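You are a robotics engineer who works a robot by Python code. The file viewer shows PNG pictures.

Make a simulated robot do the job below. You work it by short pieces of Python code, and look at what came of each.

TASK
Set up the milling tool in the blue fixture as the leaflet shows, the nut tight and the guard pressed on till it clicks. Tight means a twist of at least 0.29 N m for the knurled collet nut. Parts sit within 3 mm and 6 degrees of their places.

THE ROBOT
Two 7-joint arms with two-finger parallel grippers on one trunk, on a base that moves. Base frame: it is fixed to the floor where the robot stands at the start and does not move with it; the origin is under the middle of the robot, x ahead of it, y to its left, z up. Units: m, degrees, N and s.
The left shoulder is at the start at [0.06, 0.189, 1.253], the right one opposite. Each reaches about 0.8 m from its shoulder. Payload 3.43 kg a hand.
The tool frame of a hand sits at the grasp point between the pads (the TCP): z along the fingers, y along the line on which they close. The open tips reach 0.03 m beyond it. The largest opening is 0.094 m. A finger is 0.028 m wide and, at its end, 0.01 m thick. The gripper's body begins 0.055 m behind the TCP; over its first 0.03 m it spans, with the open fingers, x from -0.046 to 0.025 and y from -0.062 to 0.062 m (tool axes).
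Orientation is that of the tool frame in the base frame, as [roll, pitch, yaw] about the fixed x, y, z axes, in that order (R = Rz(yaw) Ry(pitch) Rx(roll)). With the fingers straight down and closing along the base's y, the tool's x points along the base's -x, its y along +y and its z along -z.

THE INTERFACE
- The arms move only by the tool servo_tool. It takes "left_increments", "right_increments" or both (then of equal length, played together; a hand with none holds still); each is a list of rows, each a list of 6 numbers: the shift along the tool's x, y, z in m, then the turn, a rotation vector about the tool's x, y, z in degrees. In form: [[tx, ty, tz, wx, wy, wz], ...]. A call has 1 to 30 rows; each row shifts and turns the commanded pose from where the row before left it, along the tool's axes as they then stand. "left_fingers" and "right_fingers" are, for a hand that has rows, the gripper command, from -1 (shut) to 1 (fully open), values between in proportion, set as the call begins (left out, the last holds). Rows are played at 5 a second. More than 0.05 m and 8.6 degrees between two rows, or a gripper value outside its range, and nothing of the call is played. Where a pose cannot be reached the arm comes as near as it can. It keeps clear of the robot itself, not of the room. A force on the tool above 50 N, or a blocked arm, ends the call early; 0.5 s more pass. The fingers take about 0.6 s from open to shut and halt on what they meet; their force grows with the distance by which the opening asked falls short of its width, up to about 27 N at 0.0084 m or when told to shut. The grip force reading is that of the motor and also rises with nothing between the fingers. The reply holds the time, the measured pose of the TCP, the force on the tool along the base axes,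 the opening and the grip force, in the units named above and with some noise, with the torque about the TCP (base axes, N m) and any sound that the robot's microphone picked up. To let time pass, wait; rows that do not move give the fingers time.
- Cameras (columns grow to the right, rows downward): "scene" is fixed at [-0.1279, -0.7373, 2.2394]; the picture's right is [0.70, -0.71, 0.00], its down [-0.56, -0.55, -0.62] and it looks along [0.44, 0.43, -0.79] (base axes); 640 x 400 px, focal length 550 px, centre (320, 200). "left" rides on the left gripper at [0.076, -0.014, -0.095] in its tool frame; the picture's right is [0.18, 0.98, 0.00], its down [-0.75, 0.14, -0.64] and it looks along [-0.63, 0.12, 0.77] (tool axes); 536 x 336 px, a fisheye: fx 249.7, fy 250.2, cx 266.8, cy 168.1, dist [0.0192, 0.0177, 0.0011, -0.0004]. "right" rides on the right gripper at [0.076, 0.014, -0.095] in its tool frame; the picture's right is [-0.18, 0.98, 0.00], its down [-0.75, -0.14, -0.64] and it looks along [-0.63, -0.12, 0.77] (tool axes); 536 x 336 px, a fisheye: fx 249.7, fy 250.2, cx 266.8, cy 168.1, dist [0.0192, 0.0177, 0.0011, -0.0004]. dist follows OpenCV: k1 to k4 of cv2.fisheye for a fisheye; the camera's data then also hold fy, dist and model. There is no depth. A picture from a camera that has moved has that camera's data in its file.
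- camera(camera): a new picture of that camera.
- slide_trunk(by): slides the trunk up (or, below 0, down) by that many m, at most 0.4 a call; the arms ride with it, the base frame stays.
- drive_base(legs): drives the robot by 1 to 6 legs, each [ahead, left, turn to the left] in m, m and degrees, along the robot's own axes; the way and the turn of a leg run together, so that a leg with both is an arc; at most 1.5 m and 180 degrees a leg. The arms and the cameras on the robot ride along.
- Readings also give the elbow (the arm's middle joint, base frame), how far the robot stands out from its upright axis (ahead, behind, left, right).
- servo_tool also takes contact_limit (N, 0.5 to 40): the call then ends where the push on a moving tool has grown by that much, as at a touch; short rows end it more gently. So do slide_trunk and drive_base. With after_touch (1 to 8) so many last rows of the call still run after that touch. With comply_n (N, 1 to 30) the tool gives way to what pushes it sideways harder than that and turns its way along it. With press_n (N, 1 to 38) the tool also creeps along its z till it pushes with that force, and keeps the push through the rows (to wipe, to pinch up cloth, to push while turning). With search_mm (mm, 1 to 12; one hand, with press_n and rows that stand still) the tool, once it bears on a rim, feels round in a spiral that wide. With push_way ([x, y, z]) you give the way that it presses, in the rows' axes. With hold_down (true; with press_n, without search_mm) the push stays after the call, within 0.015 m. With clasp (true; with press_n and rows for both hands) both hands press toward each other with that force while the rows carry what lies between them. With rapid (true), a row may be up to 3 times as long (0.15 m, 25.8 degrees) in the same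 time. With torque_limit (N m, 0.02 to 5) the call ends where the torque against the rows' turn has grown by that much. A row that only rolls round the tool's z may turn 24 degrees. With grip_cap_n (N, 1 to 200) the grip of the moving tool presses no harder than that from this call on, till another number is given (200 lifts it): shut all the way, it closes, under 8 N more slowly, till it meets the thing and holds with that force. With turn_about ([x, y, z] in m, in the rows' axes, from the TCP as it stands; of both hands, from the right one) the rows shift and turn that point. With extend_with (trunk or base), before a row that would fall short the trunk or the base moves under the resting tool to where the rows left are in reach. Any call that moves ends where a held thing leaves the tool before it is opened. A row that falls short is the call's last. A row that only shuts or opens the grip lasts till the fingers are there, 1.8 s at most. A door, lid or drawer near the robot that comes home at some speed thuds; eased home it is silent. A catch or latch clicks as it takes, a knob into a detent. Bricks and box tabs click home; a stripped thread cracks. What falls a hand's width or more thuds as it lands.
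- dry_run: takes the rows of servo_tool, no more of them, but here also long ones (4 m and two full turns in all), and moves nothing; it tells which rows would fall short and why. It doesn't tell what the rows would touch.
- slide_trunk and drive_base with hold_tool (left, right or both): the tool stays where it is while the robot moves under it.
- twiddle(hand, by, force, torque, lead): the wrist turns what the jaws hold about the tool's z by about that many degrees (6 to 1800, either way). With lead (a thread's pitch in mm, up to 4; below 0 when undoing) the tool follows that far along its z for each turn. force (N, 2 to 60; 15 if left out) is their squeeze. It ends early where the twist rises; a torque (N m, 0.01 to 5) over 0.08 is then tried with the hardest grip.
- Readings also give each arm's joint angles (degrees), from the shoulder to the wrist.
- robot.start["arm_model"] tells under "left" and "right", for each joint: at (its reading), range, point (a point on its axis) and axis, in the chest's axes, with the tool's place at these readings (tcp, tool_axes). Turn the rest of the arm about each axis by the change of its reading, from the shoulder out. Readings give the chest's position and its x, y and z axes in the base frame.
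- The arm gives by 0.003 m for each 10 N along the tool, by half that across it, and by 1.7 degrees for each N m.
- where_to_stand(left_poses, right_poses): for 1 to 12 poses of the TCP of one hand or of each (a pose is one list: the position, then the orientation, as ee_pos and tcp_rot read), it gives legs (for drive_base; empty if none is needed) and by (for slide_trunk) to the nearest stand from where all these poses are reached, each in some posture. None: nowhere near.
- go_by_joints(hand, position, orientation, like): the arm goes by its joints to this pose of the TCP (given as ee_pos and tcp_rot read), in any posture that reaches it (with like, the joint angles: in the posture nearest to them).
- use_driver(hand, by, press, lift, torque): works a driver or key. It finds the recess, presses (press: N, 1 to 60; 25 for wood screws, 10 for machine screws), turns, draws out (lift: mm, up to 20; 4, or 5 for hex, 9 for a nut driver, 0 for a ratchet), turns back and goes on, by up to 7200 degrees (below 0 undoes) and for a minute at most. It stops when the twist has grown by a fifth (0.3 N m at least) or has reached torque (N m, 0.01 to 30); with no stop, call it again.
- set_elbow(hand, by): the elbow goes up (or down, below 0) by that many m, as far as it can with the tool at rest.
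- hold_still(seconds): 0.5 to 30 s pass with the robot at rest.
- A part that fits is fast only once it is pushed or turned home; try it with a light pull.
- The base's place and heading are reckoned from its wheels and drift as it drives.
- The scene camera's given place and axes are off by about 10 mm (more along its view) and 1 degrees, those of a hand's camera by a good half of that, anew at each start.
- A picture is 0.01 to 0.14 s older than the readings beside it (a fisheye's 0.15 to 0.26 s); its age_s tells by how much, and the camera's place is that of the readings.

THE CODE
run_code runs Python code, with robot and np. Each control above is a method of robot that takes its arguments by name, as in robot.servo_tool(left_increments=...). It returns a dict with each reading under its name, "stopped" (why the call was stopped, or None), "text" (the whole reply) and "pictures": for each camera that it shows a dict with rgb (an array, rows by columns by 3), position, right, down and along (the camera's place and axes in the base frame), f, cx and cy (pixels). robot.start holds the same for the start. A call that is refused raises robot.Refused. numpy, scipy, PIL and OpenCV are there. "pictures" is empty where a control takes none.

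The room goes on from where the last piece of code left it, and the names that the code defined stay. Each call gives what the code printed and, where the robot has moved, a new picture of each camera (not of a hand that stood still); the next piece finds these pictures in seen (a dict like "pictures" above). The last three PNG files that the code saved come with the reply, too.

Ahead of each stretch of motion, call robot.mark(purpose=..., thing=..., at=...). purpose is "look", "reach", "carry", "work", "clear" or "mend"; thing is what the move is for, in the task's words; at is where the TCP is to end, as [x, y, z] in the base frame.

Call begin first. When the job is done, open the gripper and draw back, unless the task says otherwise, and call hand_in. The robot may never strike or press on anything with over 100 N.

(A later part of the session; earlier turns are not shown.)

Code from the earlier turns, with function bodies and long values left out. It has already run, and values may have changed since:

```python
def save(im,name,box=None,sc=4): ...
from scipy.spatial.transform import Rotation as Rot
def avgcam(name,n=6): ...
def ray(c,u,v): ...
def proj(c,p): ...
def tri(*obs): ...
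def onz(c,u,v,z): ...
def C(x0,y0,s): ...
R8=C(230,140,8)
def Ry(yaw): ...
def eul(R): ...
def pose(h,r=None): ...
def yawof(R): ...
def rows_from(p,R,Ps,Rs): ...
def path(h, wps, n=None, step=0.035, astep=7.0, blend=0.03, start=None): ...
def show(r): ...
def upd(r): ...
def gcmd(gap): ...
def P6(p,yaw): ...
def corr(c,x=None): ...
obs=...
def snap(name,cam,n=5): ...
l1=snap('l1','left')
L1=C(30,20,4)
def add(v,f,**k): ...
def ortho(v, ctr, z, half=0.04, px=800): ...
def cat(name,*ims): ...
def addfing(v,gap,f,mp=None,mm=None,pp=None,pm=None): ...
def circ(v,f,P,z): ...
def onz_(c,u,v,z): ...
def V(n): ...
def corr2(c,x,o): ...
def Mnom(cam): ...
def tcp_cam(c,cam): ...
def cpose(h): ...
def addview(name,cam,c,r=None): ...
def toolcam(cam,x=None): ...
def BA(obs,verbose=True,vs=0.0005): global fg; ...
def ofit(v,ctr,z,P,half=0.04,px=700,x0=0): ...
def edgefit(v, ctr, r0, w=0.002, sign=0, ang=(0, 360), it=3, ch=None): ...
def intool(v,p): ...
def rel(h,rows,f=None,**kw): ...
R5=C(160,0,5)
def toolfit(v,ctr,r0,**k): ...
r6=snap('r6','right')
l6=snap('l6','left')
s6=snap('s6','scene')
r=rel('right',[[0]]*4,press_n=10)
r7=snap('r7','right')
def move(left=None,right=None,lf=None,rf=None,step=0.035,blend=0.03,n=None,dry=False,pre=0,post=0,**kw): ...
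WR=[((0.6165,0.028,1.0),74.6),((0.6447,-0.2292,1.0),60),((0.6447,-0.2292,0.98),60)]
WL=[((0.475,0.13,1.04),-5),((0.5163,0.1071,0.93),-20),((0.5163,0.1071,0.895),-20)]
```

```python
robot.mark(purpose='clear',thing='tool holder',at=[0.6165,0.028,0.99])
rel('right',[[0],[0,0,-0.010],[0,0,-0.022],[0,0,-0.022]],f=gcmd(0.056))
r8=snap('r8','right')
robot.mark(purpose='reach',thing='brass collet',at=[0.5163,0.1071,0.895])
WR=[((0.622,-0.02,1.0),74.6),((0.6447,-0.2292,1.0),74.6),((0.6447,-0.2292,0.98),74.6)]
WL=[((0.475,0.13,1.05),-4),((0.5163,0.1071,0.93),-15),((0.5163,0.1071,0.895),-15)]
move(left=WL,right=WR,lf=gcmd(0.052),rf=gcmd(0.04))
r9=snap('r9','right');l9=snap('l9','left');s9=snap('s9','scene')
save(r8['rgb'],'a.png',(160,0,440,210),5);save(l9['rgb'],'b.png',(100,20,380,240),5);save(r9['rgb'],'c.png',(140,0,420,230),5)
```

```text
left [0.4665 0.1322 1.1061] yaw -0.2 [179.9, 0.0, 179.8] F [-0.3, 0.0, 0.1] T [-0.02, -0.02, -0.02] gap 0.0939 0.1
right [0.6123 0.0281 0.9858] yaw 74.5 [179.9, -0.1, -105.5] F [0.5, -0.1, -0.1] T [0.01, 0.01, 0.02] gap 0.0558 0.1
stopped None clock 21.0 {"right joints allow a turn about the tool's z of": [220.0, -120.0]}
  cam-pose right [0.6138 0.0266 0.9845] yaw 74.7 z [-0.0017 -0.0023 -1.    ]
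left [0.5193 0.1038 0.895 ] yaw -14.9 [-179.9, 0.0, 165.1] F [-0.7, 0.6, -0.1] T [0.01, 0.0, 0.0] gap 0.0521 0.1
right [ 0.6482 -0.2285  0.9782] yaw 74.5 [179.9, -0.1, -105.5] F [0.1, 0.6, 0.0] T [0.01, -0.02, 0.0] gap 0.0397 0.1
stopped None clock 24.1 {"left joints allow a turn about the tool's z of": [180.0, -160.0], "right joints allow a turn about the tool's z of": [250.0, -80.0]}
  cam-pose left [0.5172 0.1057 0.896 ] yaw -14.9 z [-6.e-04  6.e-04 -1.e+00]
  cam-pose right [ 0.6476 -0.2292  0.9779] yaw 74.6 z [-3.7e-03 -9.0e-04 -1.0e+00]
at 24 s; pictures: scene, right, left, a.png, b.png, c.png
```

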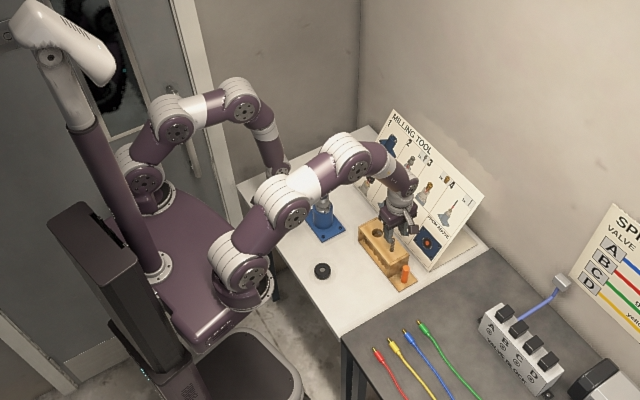

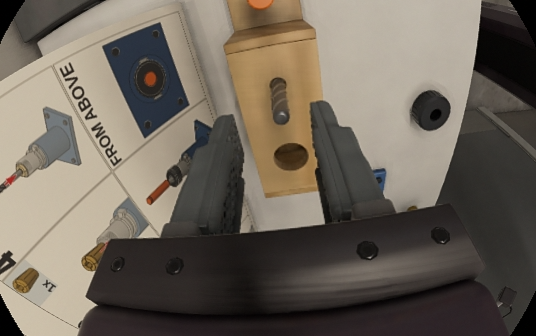

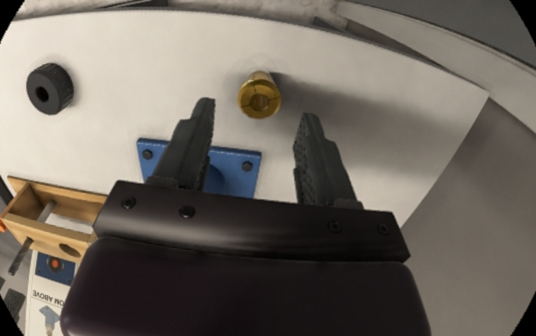

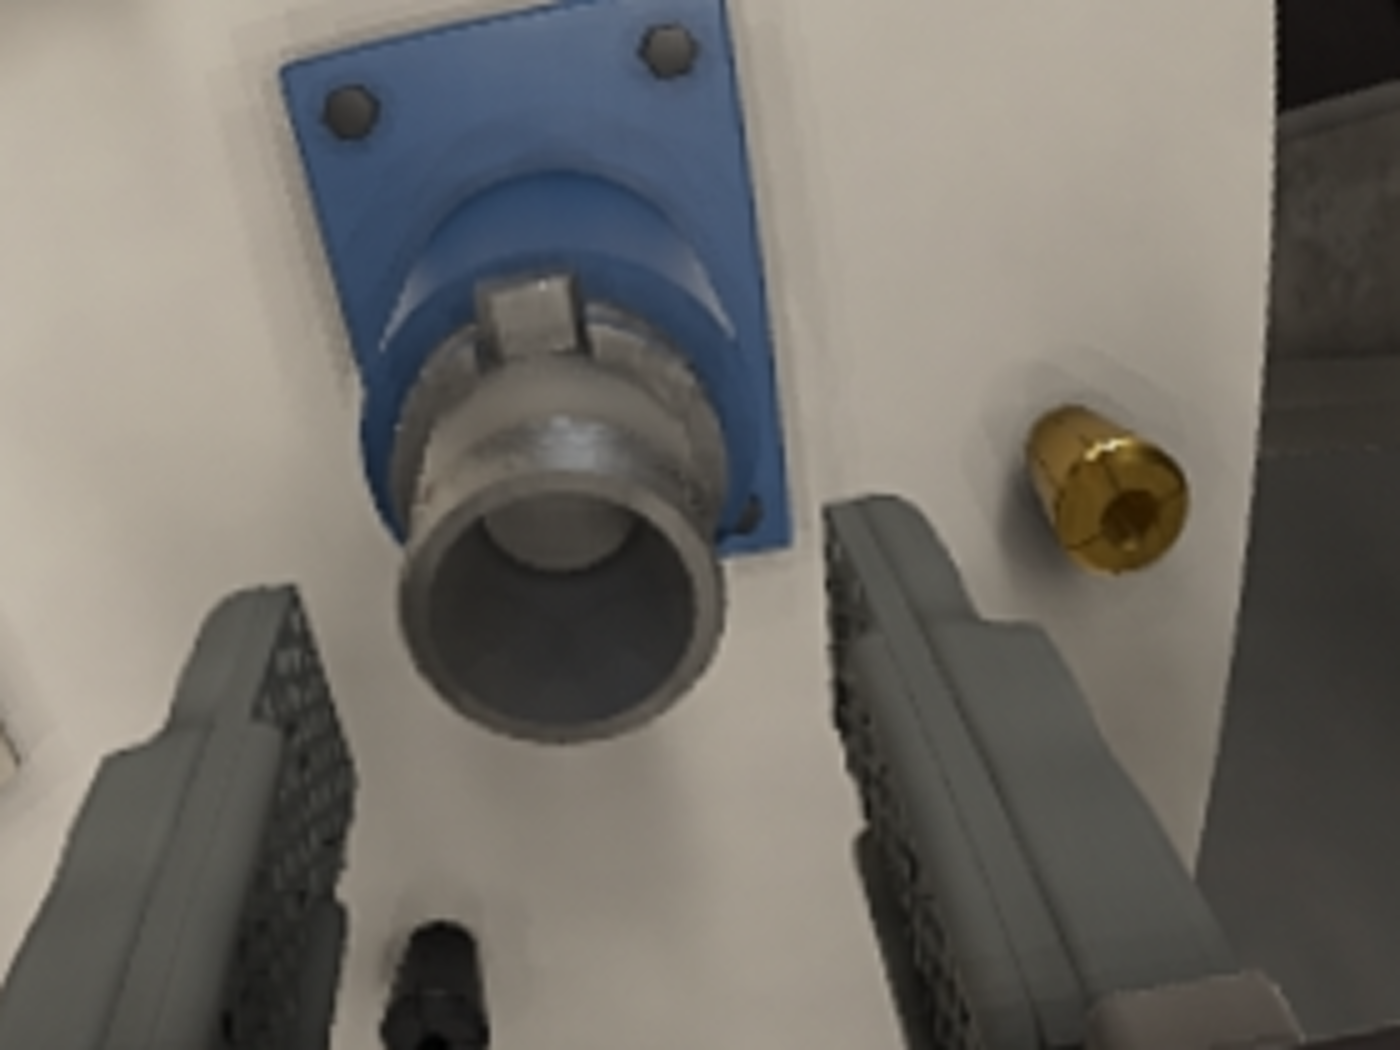

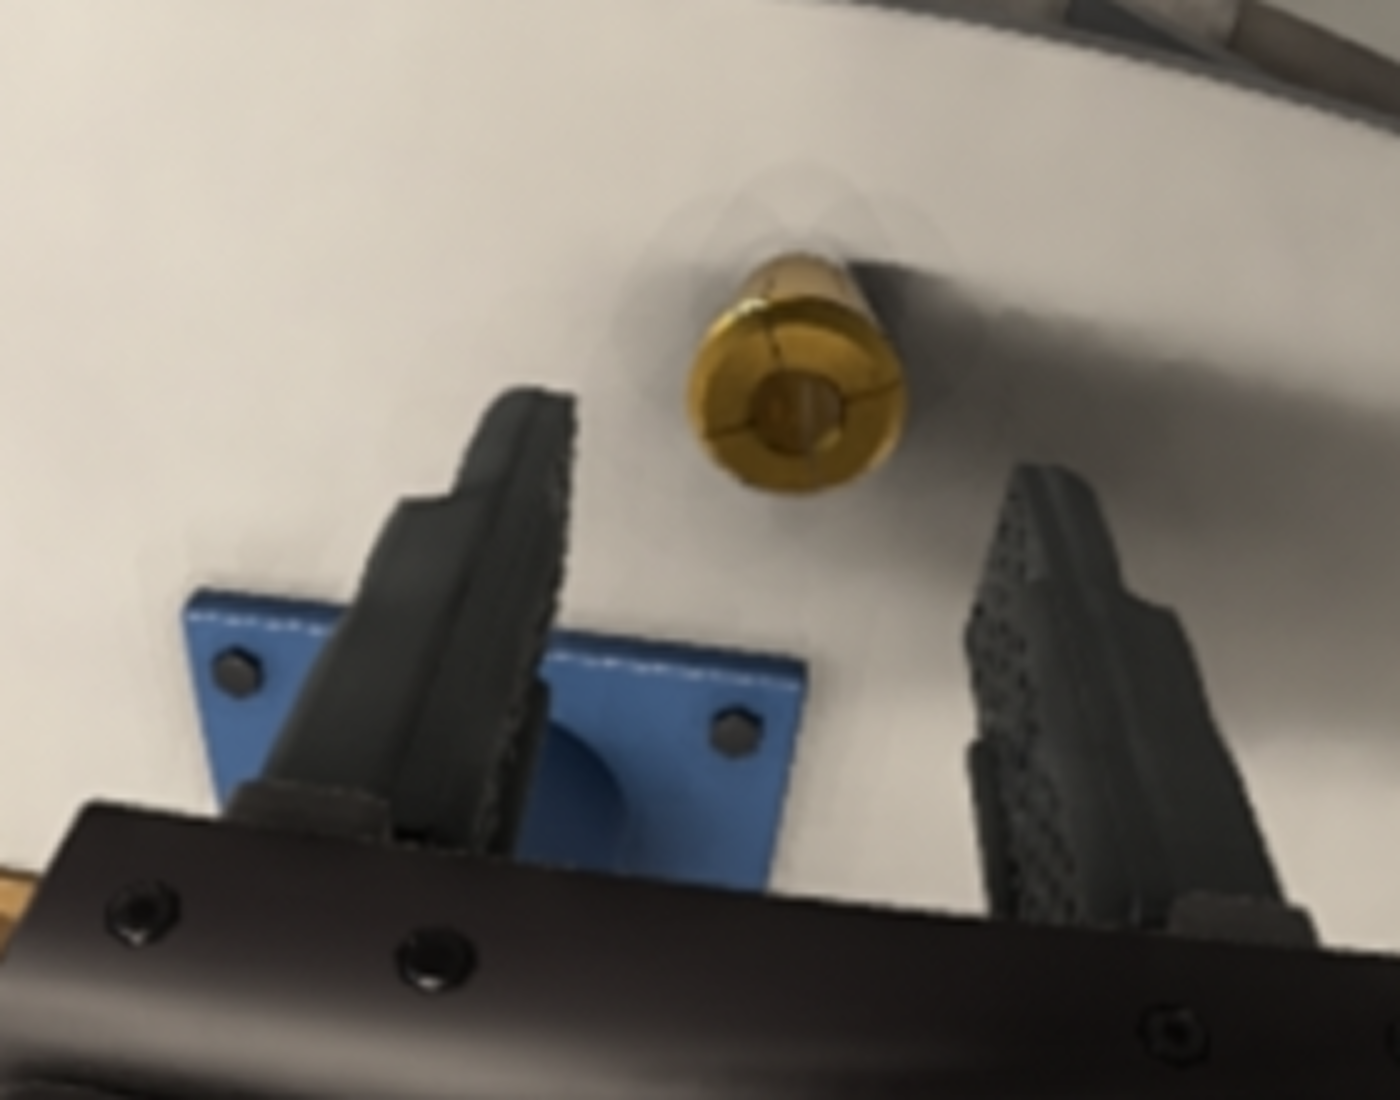

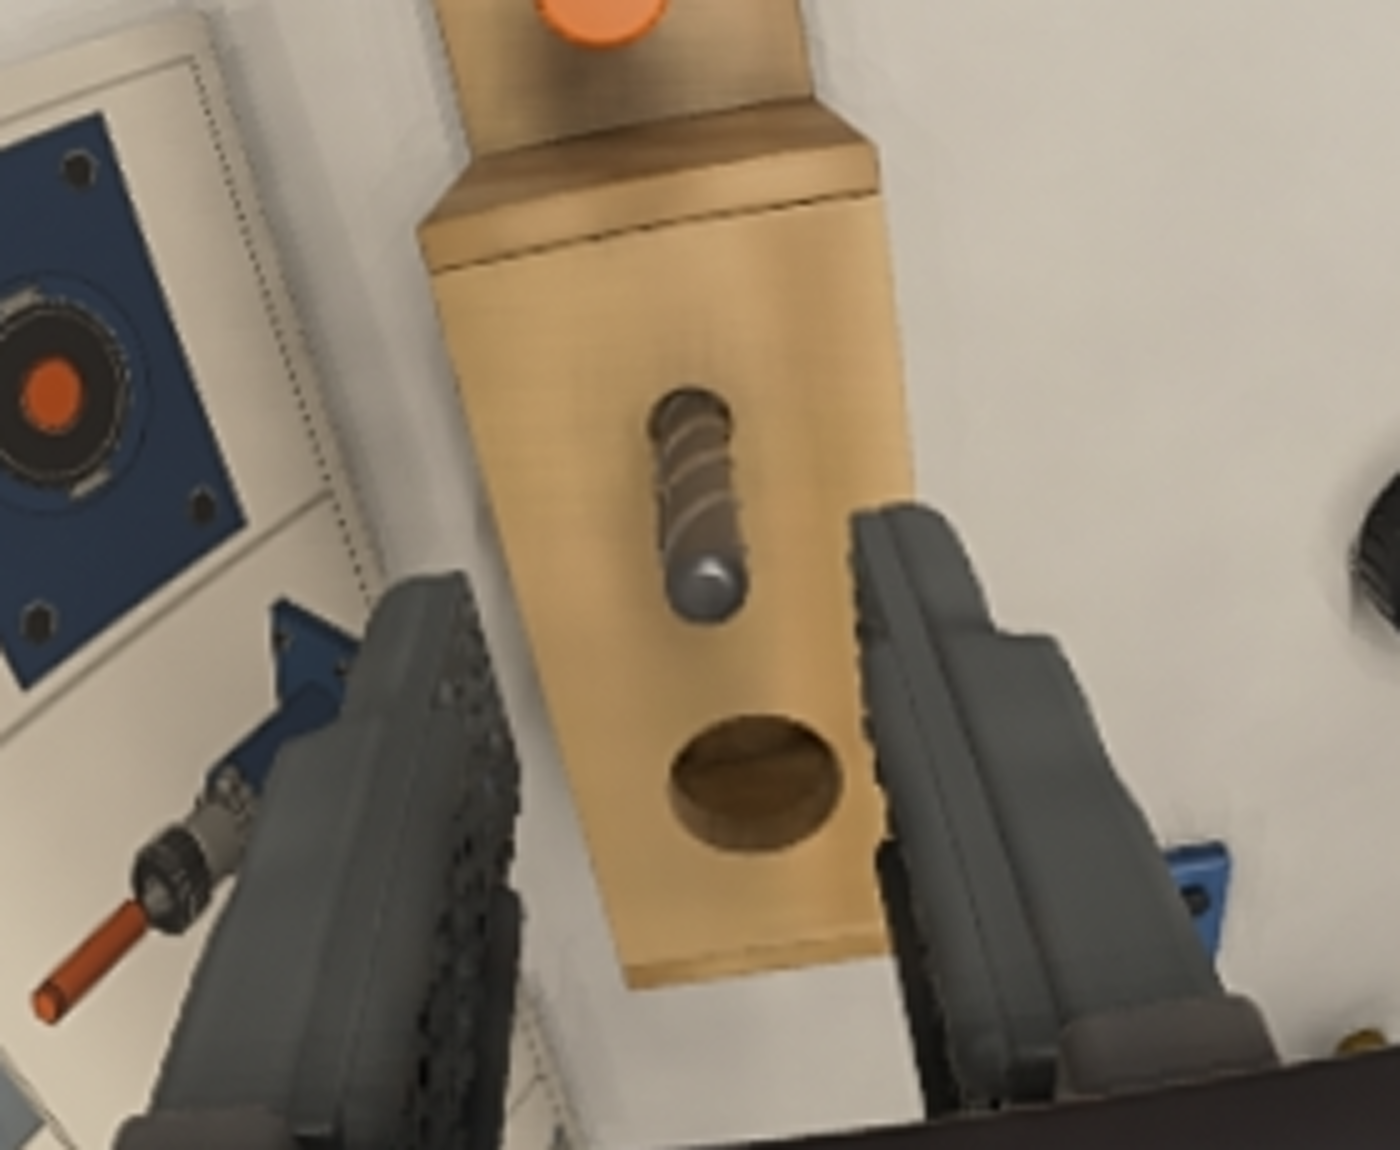

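```python
L9=C(100,20,5);R9=C(140,0,5)
add('r8',R5,sD=(351,111),sA=(668,50),sB=(744,514),collet=(1129,520),pl1=(283,70),blk=(433,1047))
add('l9',L9,collet=(796,411),sA=(237,674),sB=(737,734))
add('r9',R9,cutter=(707,583),cutfoot=(691,426),st1=(876,145),st4=(879,191),sA=(1194,900))
addfing('l9',0.0521,L9,(577,396),None,(1014,465),(965,636))
addfing('r8',0.0558,R5,(297,584),(357,780),(823,506),None)
addfing('r9',0.0397,R9,(466,571),None,(851,515),None)
for k in('pl0','pl2','st5'):obs.pop(k,None)
obs['st2']=[o for o in obs['st2'] if o[0]!='l1'];obs['st1']=[o for o in obs['st1'] if o[0][0]=='r' and o[0]!='r0']
H8=edgefit('r8',[0.6165,0.028,0.939],0.016,sign=1);H7=edgefit('r7',[0.617,0.029,0.939],0.016,sign=1);print(H8,H7)
obs['rim']=[('r8',*proj(V('r8'),H8[0])[0]),('r7',*proj(V('r7'),H7[0])[0])]
pts=BA(obs,verbose=['sA','sB','sD','collet','rim','cutter','cutfoot','guard','nut'],vs=0.0015)
print('collet in left tool',intool('l9',pts['collet']).round(4),'cutter in right',intool('r9',pts['cutter']).round(4),intool('r9',pts['cutfoot']).round(4))
cat('a.png',ortho('l9',pts['collet'],pts['collet'][2],half=0.03,px=700),ortho('r7',pts['collet'],pts['collet'][2],half=0.03,px=700))
save(l9['rgb'],'b.png',(0,40,110,140),8);save(r9['rgb'],'c.png',(380,60,490,160),8)
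```

```text
(array([0.61658421, 0.02996926, 0.939     ]), np.float64(0.016498366656760882), 0.00011248043377435658) (array([0.61753434, 0.0293948 , 0.939     ]), np.float64(0.01606534674321642), 0.00010875153528281528)
scene [-1.9  1.3  5.6] [ 0.76 -0.89  1.11] +- [8.  7.9 6.4]
left [  4.4   5.  -10.1] [-0.47  0.76  0.83] +- [0.5 0.9 1.3]
right [-4.9  1.2  8. ] [ 0.38  0.38 -0.76] +- [0.4 0.7 1.2]
finger [0.0135 0.0301 0.0008] res [ 0.4  0.2  0.6  2.1 -0.2  0.2 -0.1 -0.6  0.3 -0.1 -0.3 -0.6 -0.1  0.2
  0.   0.3 -0.1  0.  -0.1 -1.4  1.2  0.1 -0.3  0.1  0.   0.3  0.1 -0.3
 -0.5  0.5 -0.4 -0.  -0.1 -0.1  0.2 -0.3 -0.1  0.1 -0.3 -0.3]
{'l0': [-0.2, 0.7, -0.1], 'l1': [1.1, 0.0, 0.0], 'l9': [0.3, -0.5, -0.1], 'r0': [-1.6, 0.5, 0.1], 'r1': [0.8, 1.2, 0.7], 'r2': [-0.4, 0.6, -0.9], 'r3': [-0.6, -0.8, 1.1], 'r5': [-0.4, 1.0, 1.8], 'r7': [-1.3, -1.3, 0.7], 'r8': [0.8, 0.0, -2.3], 'r9': [0.7, -0.9, -1.1]}
guard [ 0.6264 -0.297   0.8731] [0.9 1.1 1.8] [('s0', 0.1), ('r0', 0.4), ('l0', 0.4), ('r1', 0.1), ('l1', 0.1), ('r2', 0.3), ('r3', 0.6)]
collet [0.5156 0.1072 0.8372] [0.8 0.8 1.7] [('s0', 0.2), ('r0', 0.4), ('l0', 0.1), ('r1', 0.1), ('l1', 0.2), ('r5', 0.4), ('r7', 0.5), ('r8', 0.4), ('l9', 0.3)]
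nut [ 0.4799 -0.1018  0.8191] [0.9 0.8 2. ] [('s0', 0.8), ('r0', 0.2), ('l0', 0.2), ('l1', 0.2), ('r1', 0.3)]
cutter [ 0.6441 -0.2286  0.9314] [0.8 0.8 1.6] [('s0', 0.3), ('r0', 0.3), ('l0', 0.7), ('r1', 0.2), ('l1', 0.2), ('r2', 0.8), ('r3', 0.4), ('r9', 0.1)]
cutfoot [ 0.6441 -0.2282  0.8758] [0.9 0.8 1.8] [('s0', 0.4), ('r0', 0.1), ('r1', 0.1), ('l1', 0.5), ('r2', 0.2), ('r9', 0.1)]
sA [ 0.5721 -0.0144  0.8095] [0.7 0.7 1.7] [('r1', 0.6), ('l1', 0.2), ('l0', 0.1), ('s1', 0.3), ('r5', 0.3), ('r7', 0.3), ('r8', 0.2), ('l9', 0.0), ('r9', 0.5)]
sB [0.5962 0.0868 0.8113] [0.9 0.8 1.8] [('r1', 0.3), ('l1', 0.3), ('l0', 0.2), ('s1', 0.4), ('r5', 0.7), ('r8', 0.4), ('l9', 0.5)]
sD [ 0.6344 -0.03    0.8109] [0.8 0.7 2. ] [('l0', 0.2), ('s1', 0.3), ('r2', 0.4), ('r3', 0.9), ('r5', 0.3), ('r7', 0.4), ('r8', 0.6)]
rim [0.6168 0.029  0.9387] [1.  1.9 3. ] [('r8', 0.4), ('r7', 0.3)]
collet in left tool [0.0024 0.0015 0.0586] cutter in right [-0.0004  0.0043  0.0454] [-0.001   0.0041  0.101 ]
at 24 s; pictures: a.png, b.png, c.png
```

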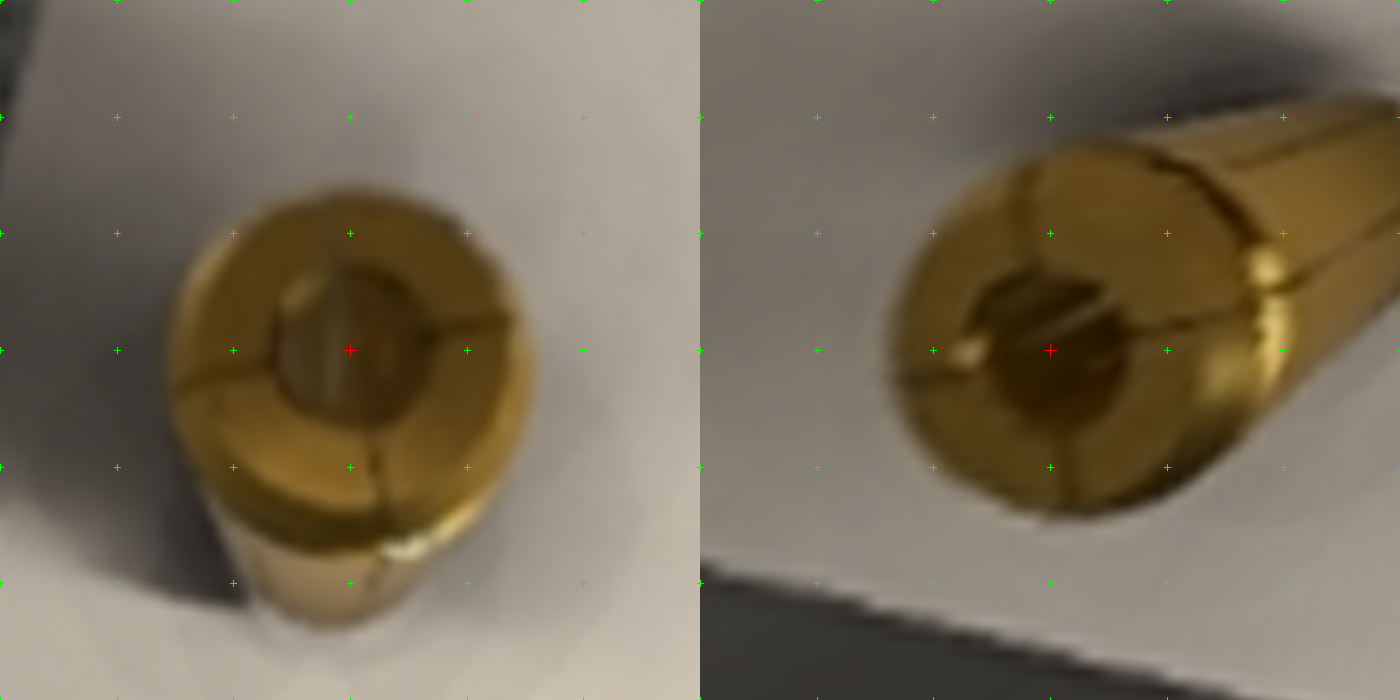

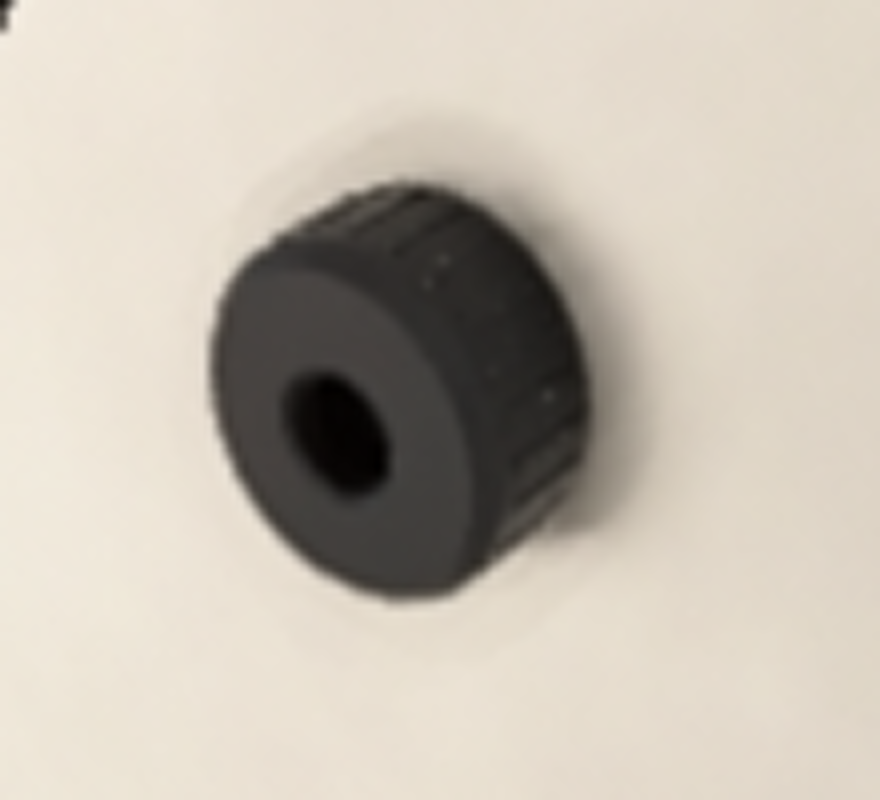

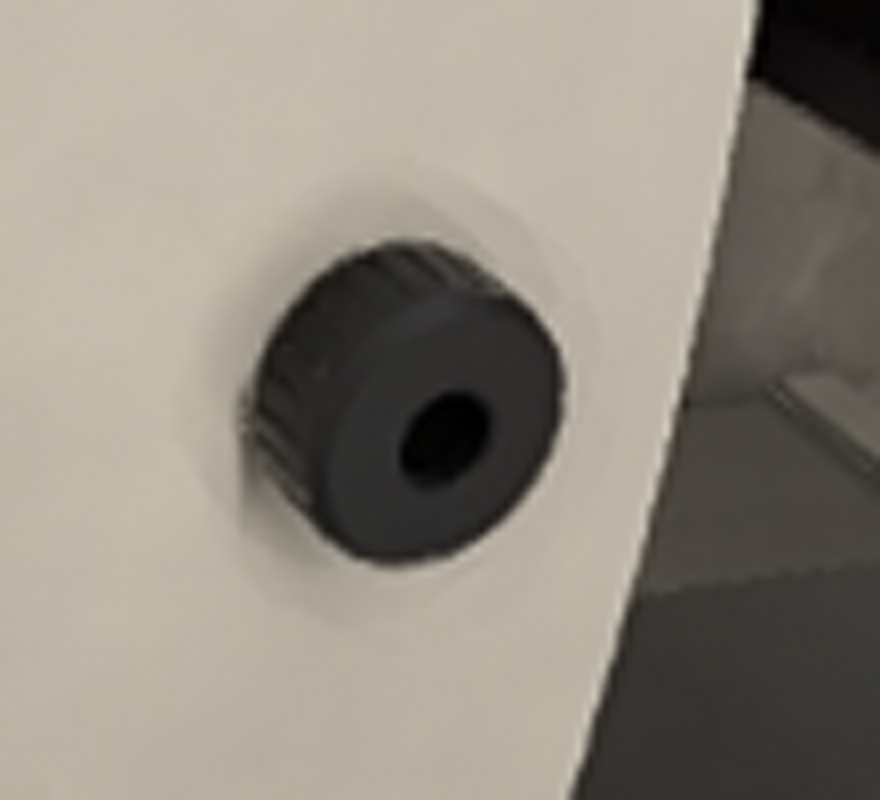

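```python
add('l9',C(0,40,8),nut=(337,434));add('r9',C(380,60,8),nut=(446,438))
robot.mark(purpose='reach',thing='brass collet',at=[0.5156,0.1072,0.857])
rel('left',[[0.0012,0.0008,0.008],[0.0012,0.0007,0.014],[0,0,0.011],[0,0,0.005]],f=gcmd(0.046))
l10=snap('l10','left');save(l10['rgb'],'a.png',(100,20,380,240),5)
for z in(0.835,0.837,0.839):
    print(toolfit('l10',intool('l10',[0.5156,0.1072,z]),0.0067,sign=1,w=0.003),toolfit('l9',intool('l9',[0.5156,0.1072,z]),0.0067,sign=1))
```

```text
left [0.5164 0.1093 0.8575] yaw -14.9 [-179.9, -0.1, 165.1] F [0.7, 0.0, 0.1] T [0.0, 0.03, -0.03] gap 0.0456 0.1
right [ 0.6484 -0.2285  0.9783] yaw 74.5 [179.9, 0.0, -105.5] F [-0.5, -0.3, -1.1] T [0.02, 0.0, -0.04] gap 0.0397 0.0
stopped None clock 26.0 {"left joints allow a turn about the tool's z of": [180.0, -170.0]}
  cam-pose left [0.5152 0.1096 0.8574] yaw -15.0 z [-4.e-04  7.e-04 -1.e+00]
(array([-0.0033, -0.0013,  0.0224]), np.float64(0.0074), 0.00018) (array([0.0012, 0.0015, 0.0608]), np.float64(0.0073), 0.00014)
(array([-0.0019, -0.0015,  0.0204]), np.float64(0.0073), 0.00018) (array([0.0021, 0.0014, 0.0588]), np.float64(0.0072), 0.00013)
(array([-0.0007, -0.0016,  0.0184]), np.float64(0.0072), 0.00016) (array([0.003 , 0.0013, 0.0568]), np.float64(0.0072), 0.00013)
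at 26 s; pictures: scene, left, a.png
```

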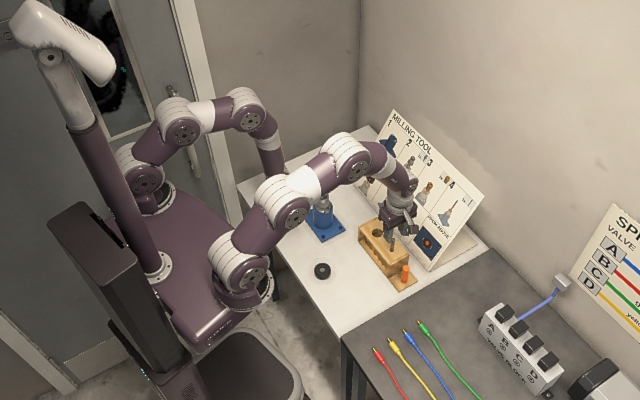

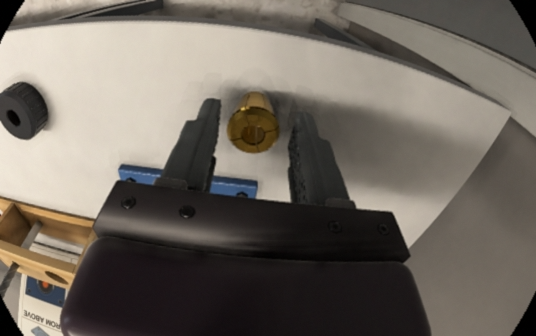

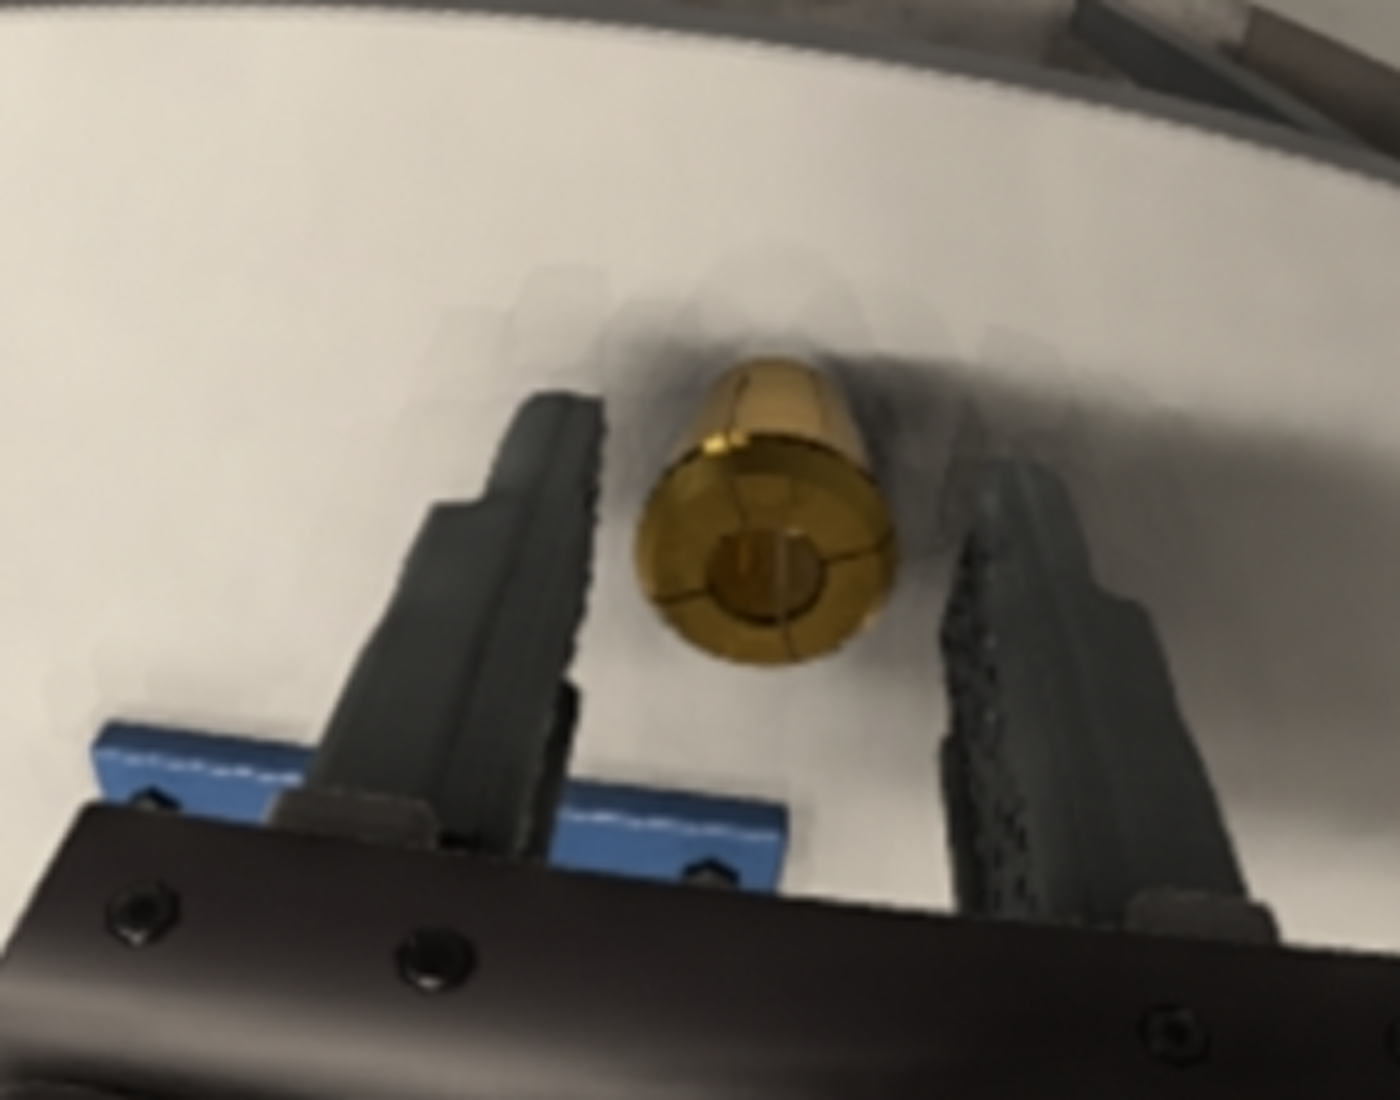

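```python
rel('left',[[-0.0012,-0.0014,0],[0],[0],[0]],f=-1)
l11=snap('l11','left');save(l11['rgb'],'a.png',(160,50,350,210),6)
p,R=cpose('left')
WL=[((p[0],p[1],1.025),-15),((0.6168,0.029,1.025),-15),((0.6168,0.029,1.005),-15)]
move(left=WL,dry=True)
```

```text
left [0.5172 0.1082 0.8574] yaw -15.0 [-180.0, -0.1, 165.0] F [0.2, -0.2, 0.1] T [0.01, -0.01, -0.01] gap 0.0303 27.0
right [ 0.6484 -0.2285  0.9783] yaw 74.5 [179.9, 0.0, -105.5] F [-0.2, -0.5, -0.2] T [0.02, 0.03, 0.0] gap 0.0397 0.1
stopped None clock 26.9 {'left_mean force': [-0.3, 0.19, 0.4], 'right_mean force': [0.04, -0.11, -0.02], "left joints allow a turn about the tool's z of": [180.0, -170.0]}
  cam-pose left [0.5152 0.1068 0.8582] yaw -15.1 z [-0.0046  0.0021 -1.    ]
11 every row is in reach
at 27 s; pictures: scene, left, a.png
```

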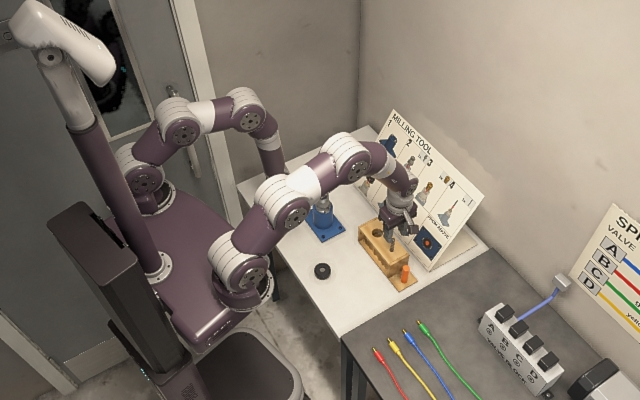

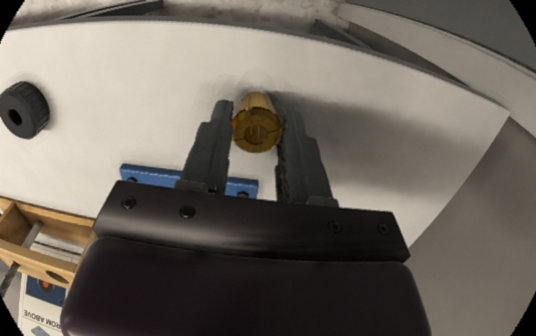

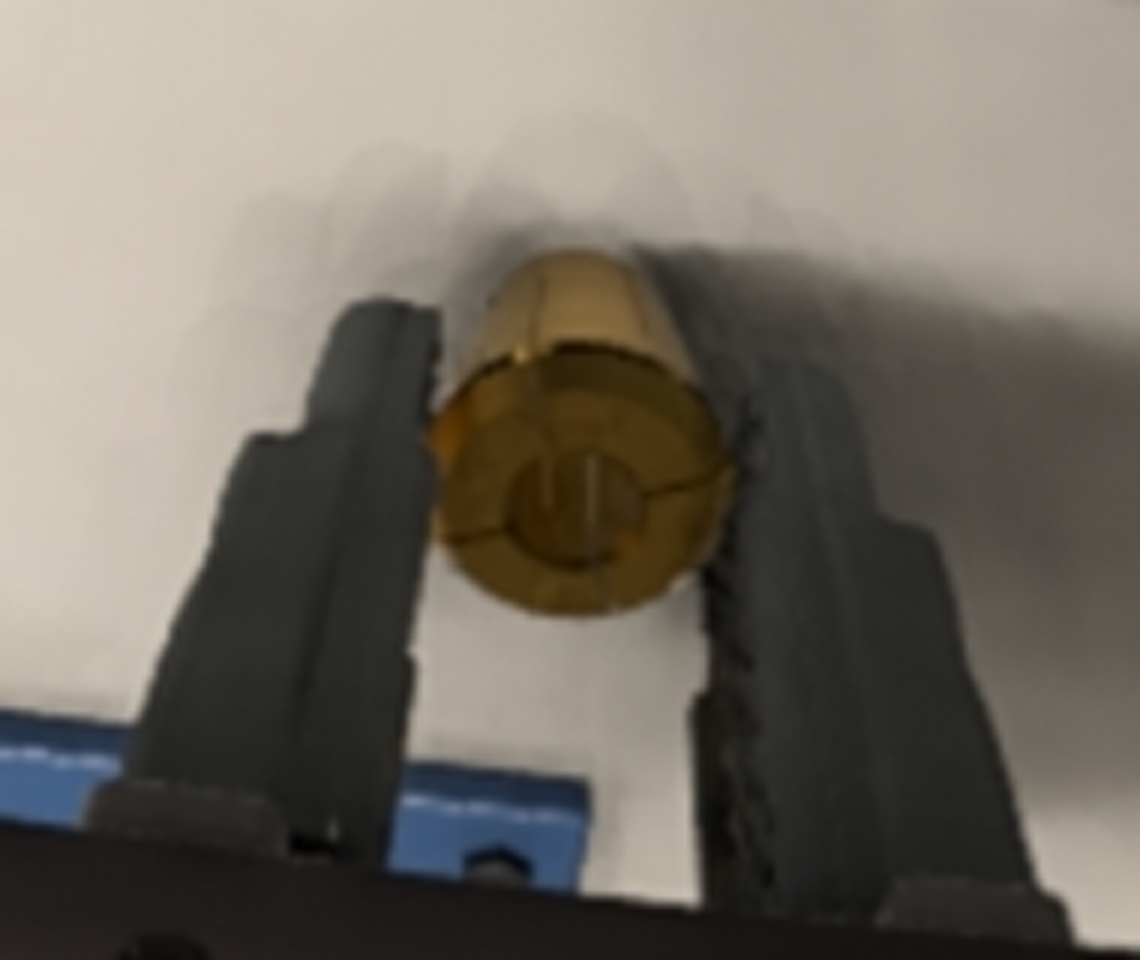

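```python
robot.mark(purpose='carry',thing='brass collet',at=[0.6168,0.029,0.970])
WL=[((p[0],p[1],0.92),-15),((0.55,0.08,1.025),-15),((0.6168,0.029,1.025),-15),((0.6168,0.029,1.006),-15)]
move(left=WL,step=0.027,blend=0.035)
l12=snap('l12','left');s12=snap('s12','scene');r12=snap('r12','right')
save(l12['rgb'],'a.png',(160,20,350,210),6);save(s12['rgb'],'c.png',(270,140,390,260),8)
```

```text
left [0.6167 0.029  1.0077] yaw -14.9 [179.9, 0.0, 165.1] F [-0.3, 0.9, -2.2] T [0.03, -0.02, -0.01] gap 0.0303 27.8
right [ 0.6483 -0.2284  0.9785] yaw 74.5 [179.9, 0.0, -105.5] F [-0.4, -0.1, 0.9] T [-0.02, -0.01, 0.03] gap 0.0397 0.1
stopped None clock 29.8 {"left joints allow a turn about the tool's z of": [180.0, -160.0]}
  cam-pose left [0.6167 0.0277 1.0071] yaw -14.8 z [-1.6e-03 -7.0e-04 -1.0e+00]
at 30 s; pictures: scene, left, a.png, c.png
```

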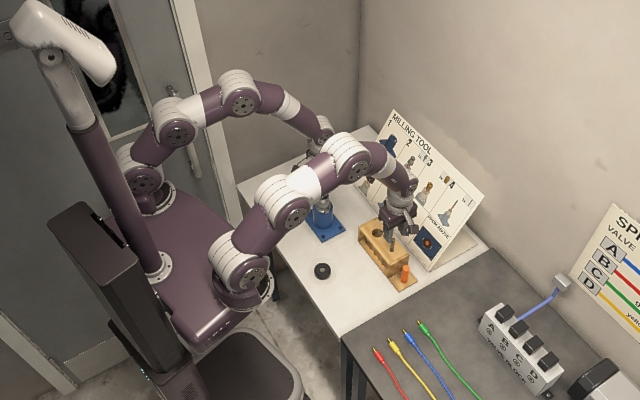

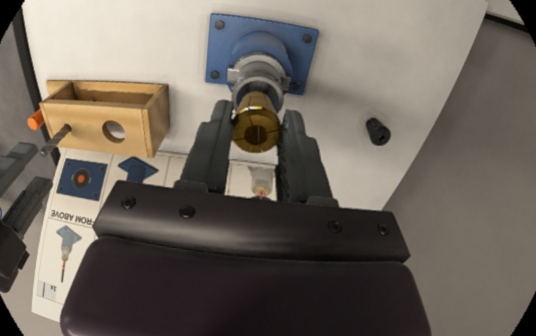

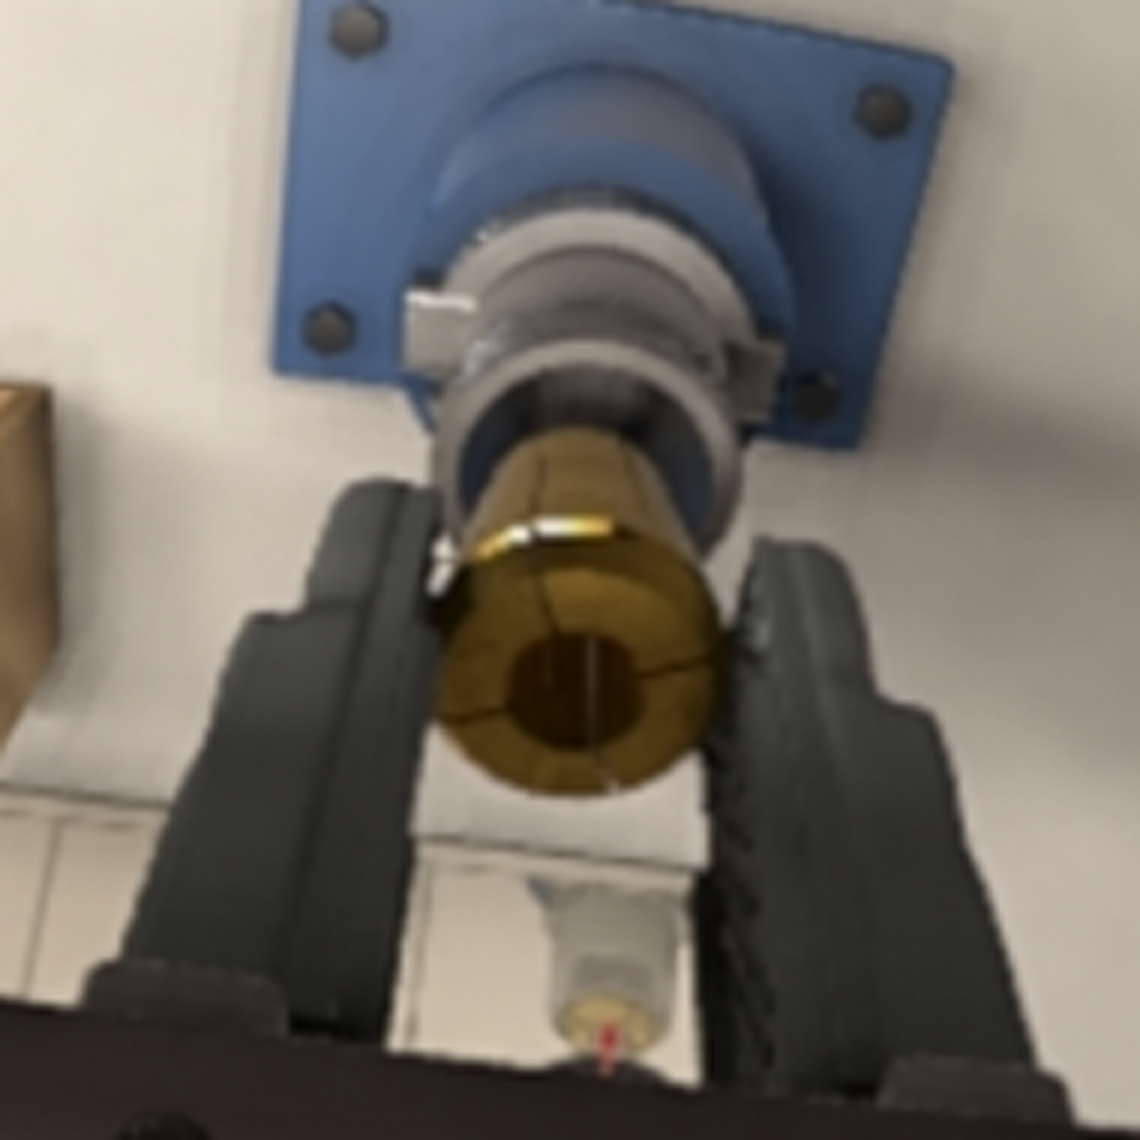

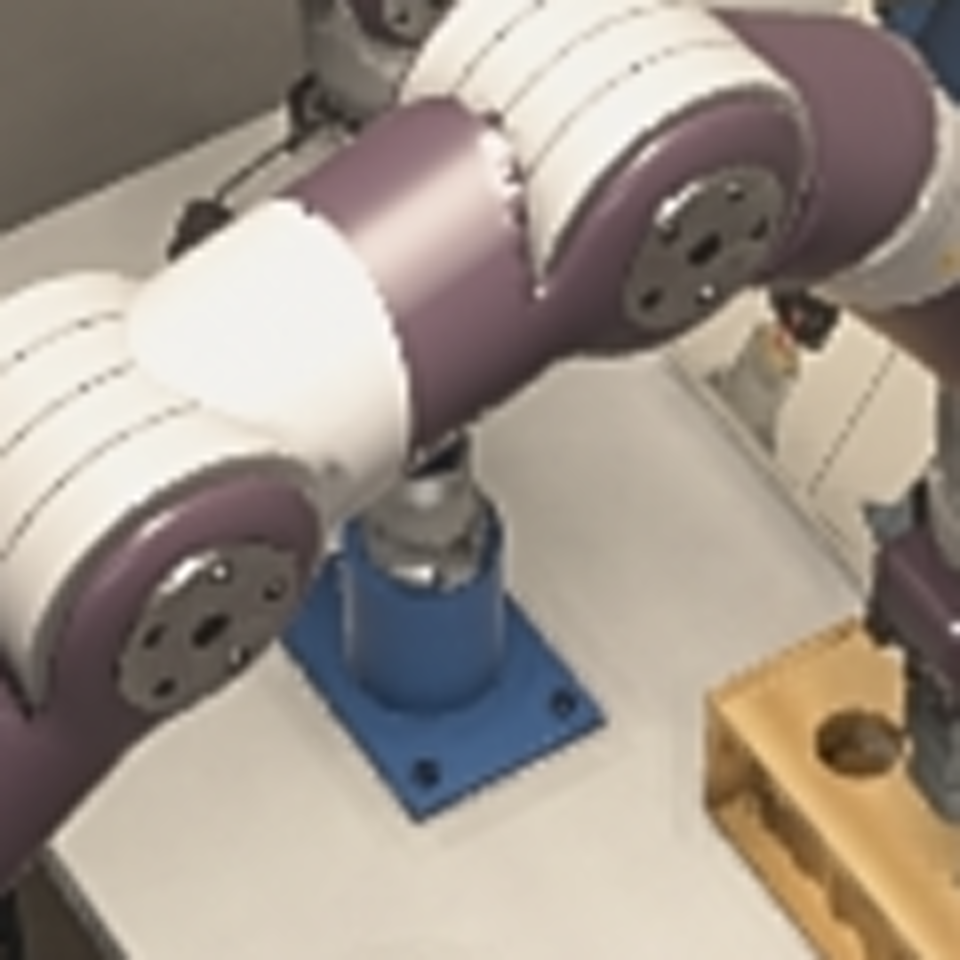

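```python
L12=C(160,20,6)
add('l12',L12,sA=(358,29),sB=(882,112),sC=(818,398),sD=(328,328),pl1=(275,372),pl3=(857,448))
c,rr,e=circ('l12',L12,[(460,470),(480,415),(530,378),(590,365),(650,382),(700,435),(714,490),(703,540)],0.9387);print(c,rr,e.round(4))
c,rr,e=circ('l12',L12,[(437,470),(465,400),(520,355),(590,338),(660,357),(720,415),(743,485),(712,560)],0.9387);print(c,rr,e.round(4))
obs['rim'].append(('l12',*proj(V('l12'),c)[0]))
addfing('l12',0.0303,L12,(440,489),None,(757,537),None)
pts=BA(obs,verbose=['sA','sB','sC','sD','collet','rim','nut'],vs=0.0015)
print('rim in tool',intool('l12',pts['rim']).round(4))
TL=toolcam('left')
print('collet top',onz_(TL,*L12(575,690),0.0205).round(4))
q=np.array([onz_(TL,*L12(*u),0.060) for u in[(497,468),(530,438),(580,427),(630,440),(665,478)]]);print(q.round(4))
```

```text
[0.61833548 0.02791847 0.9387    ] 0.016427751508203626 [-0.0003  0.0001  0.      0.0003  0.     -0.0004 -0.0002  0.0004]
[0.6178441  0.02831043 0.9387    ] 0.01933452417040944 [-0.     -0.0002  0.      0.0003 -0.     -0.0004  0.0002  0.    ]
scene [-2.2  1.1  5.8] [ 0.75 -0.88  1.13] +- [8.  7.9 6.4]
left [  4.3   5.1 -10.4] [-0.45  0.77  0.83] +- [0.5 0.8 1.3]
right [-4.8  1.2  7.8] [ 0.39  0.35 -0.77] +- [0.4 0.7 1.1]
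finger [0.0136 0.0302 0.0009] res [ 0.4  0.2  0.6  2.1 -0.1  0.2 -0.1 -0.6  0.4 -0.2 -0.2 -0.6 -0.1  0.2
  0.   0.3 -0.  -0.1 -0.  -1.4  1.3  0.1 -0.3  0.1  0.   0.2  0.2 -0.3
 -0.4  0.5 -0.5 -0.  -0.2 -0.   0.3 -0.3 -0.1  0.1 -0.3 -0.3  0.1  0.3
 -0.3  0.2]
{'l0': [-0.1, 0.6, 0.0], 'l1': [1.1, 0.1, 0.1], 'l12': [-0.8, -0.1, 0.1], 'l9': [0.4, -0.6, -0.2], 'r0': [-1.5, 0.7, 0.1], 'r1': [1.0, 1.3, 0.6], 'r2': [-0.2, 0.6, -0.9], 'r3': [-0.5, -0.8, 1.0], 'r5': [-0.3, 1.1, 1.7], 'r7': [-1.2, -1.3, 0.7], 'r8': [0.9, 0.1, -2.5], 'r9': [0.7, -1.0, -1.2]}
collet [0.5156 0.1072 0.8373] [0.8 0.7 1.6] [('s0', 0.2), ('r0', 0.4), ('l0', 0.1), ('r1', 0.1), ('l1', 0.2), ('r5', 0.4), ('r7', 0.5), ('r8', 0.3), ('l9', 0.3)]
nut [ 0.4797 -0.1017  0.8197] [0.8 0.7 1.6] [('s0', 0.7), ('r0', 0.3), ('l0', 0.2), ('l1', 0.2), ('r1', 0.4), ('l9', 0.0), ('r9', 0.2)]
sA [ 0.5721 -0.0145  0.8095] [0.7 0.6 1.7] [('r1', 0.6), ('l1', 0.3), ('l0', 0.1), ('s1', 0.4), ('r5', 0.3), ('r7', 0.3), ('r8', 0.2), ('l9', 0.1), ('r9', 0.5), ('l12', 0.1)]
sB [0.5965 0.0867 0.8111] [0.8 0.8 1.8] [('r1', 0.4), ('l1', 0.2), ('l0', 0.1), ('s1', 0.4), ('r5', 0.7), ('r8', 0.6), ('l9', 0.6), ('l12', 0.7)]
sC [0.6586 0.0713 0.812 ] [1.7 0.9 3.1] [('l1', 0.2), ('l0', 0.4), ('l12', 0.3)]
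sD [ 0.6343 -0.0301  0.811 ] [0.8 0.7 1.9] [('l0', 0.2), ('s1', 0.3), ('r2', 0.5), ('r3', 0.9), ('r5', 0.1), ('r7', 0.3), ('r8', 0.6), ('l12', 0.6)]
rim [0.6166 0.0282 0.9398] [0.8 0.7 1.6] [('r8', 0.4), ('r7', 0.3), ('l12', 0.0)]
rim in tool [-0.0005  0.0009  0.0674]
collet top [-0.0016  0.0001  0.0205]
[[ 0.0032 -0.0109  0.06  ]
 [ 0.0077 -0.0075  0.06  ]
 [ 0.0101 -0.0019  0.06  ]
 [ 0.0094  0.0043  0.06  ]
 [ 0.0052  0.0093  0.06  ]]
at 30 s; pictures: none, as the robot has not moved
```

```python
rel('left',[[0.0006,0.001,0.007],[0,0,0.013],[0,0,0.009]])
r=rel('left',[[0,0,0.0025]]*5,contact_limit=3)
l13=snap('l13','left');save(l13['rgb'],'a.png',(160,20,350,210),6)
```

```text
left [0.6164 0.0304 0.9778] yaw -14.9 [179.9, 0.0, 165.1] F [-0.9, 0.7, -1.6] T [-0.01, 0.03, -0.03] gap 0.0303 26.8
right [ 0.6486 -0.2284  0.9783] yaw 74.5 [179.9, 0.0, -105.5] F [-0.7, 0.6, -0.4] T [-0.01, -0.04, -0.01] gap 0.0397 0.0
stopped None clock 30.8 {"left joints allow a turn about the tool's z of": [180.0, -160.0]}
  cam-pose left [0.6146 0.0291 0.979 ] yaw -15.0 z [-5.e-04 -0.e+00 -1.e+00]
left [0.6177 0.0299 0.9724] yaw -14.9 [179.9, 0.0, 165.1] F [-0.2, -0.1, -0.6] T [0.0, 0.04, -0.01] gap 0.0303 26.9
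right [ 0.6486 -0.2284  0.9783] yaw 74.5 [179.9, 0.0, -105.5] F [0.3, 0.0, -0.5] T [0.0, -0.02, 0.01] gap 0.0397 0.2
stopped stopped in row 4 (left hand): the force on the tool changed by as much as was asked; the commanded pose now lies on the row's line, as far along as the tool got clock 32.2 {"left joints allow a turn about the tool's z of": [180.0, -160.0], 'stopped in row 4 (left hand)': "the force on the tool changed by as much as was asked; the commanded pose now lies on the row's line, as far along as the tool got"}
  cam-pose left [0.6169 0.0297 0.972 ] yaw -14.9 z [-1.7e-03  2.0e-04 -1.0e+00]
at 32 s; pictures: scene, left, a.png
```

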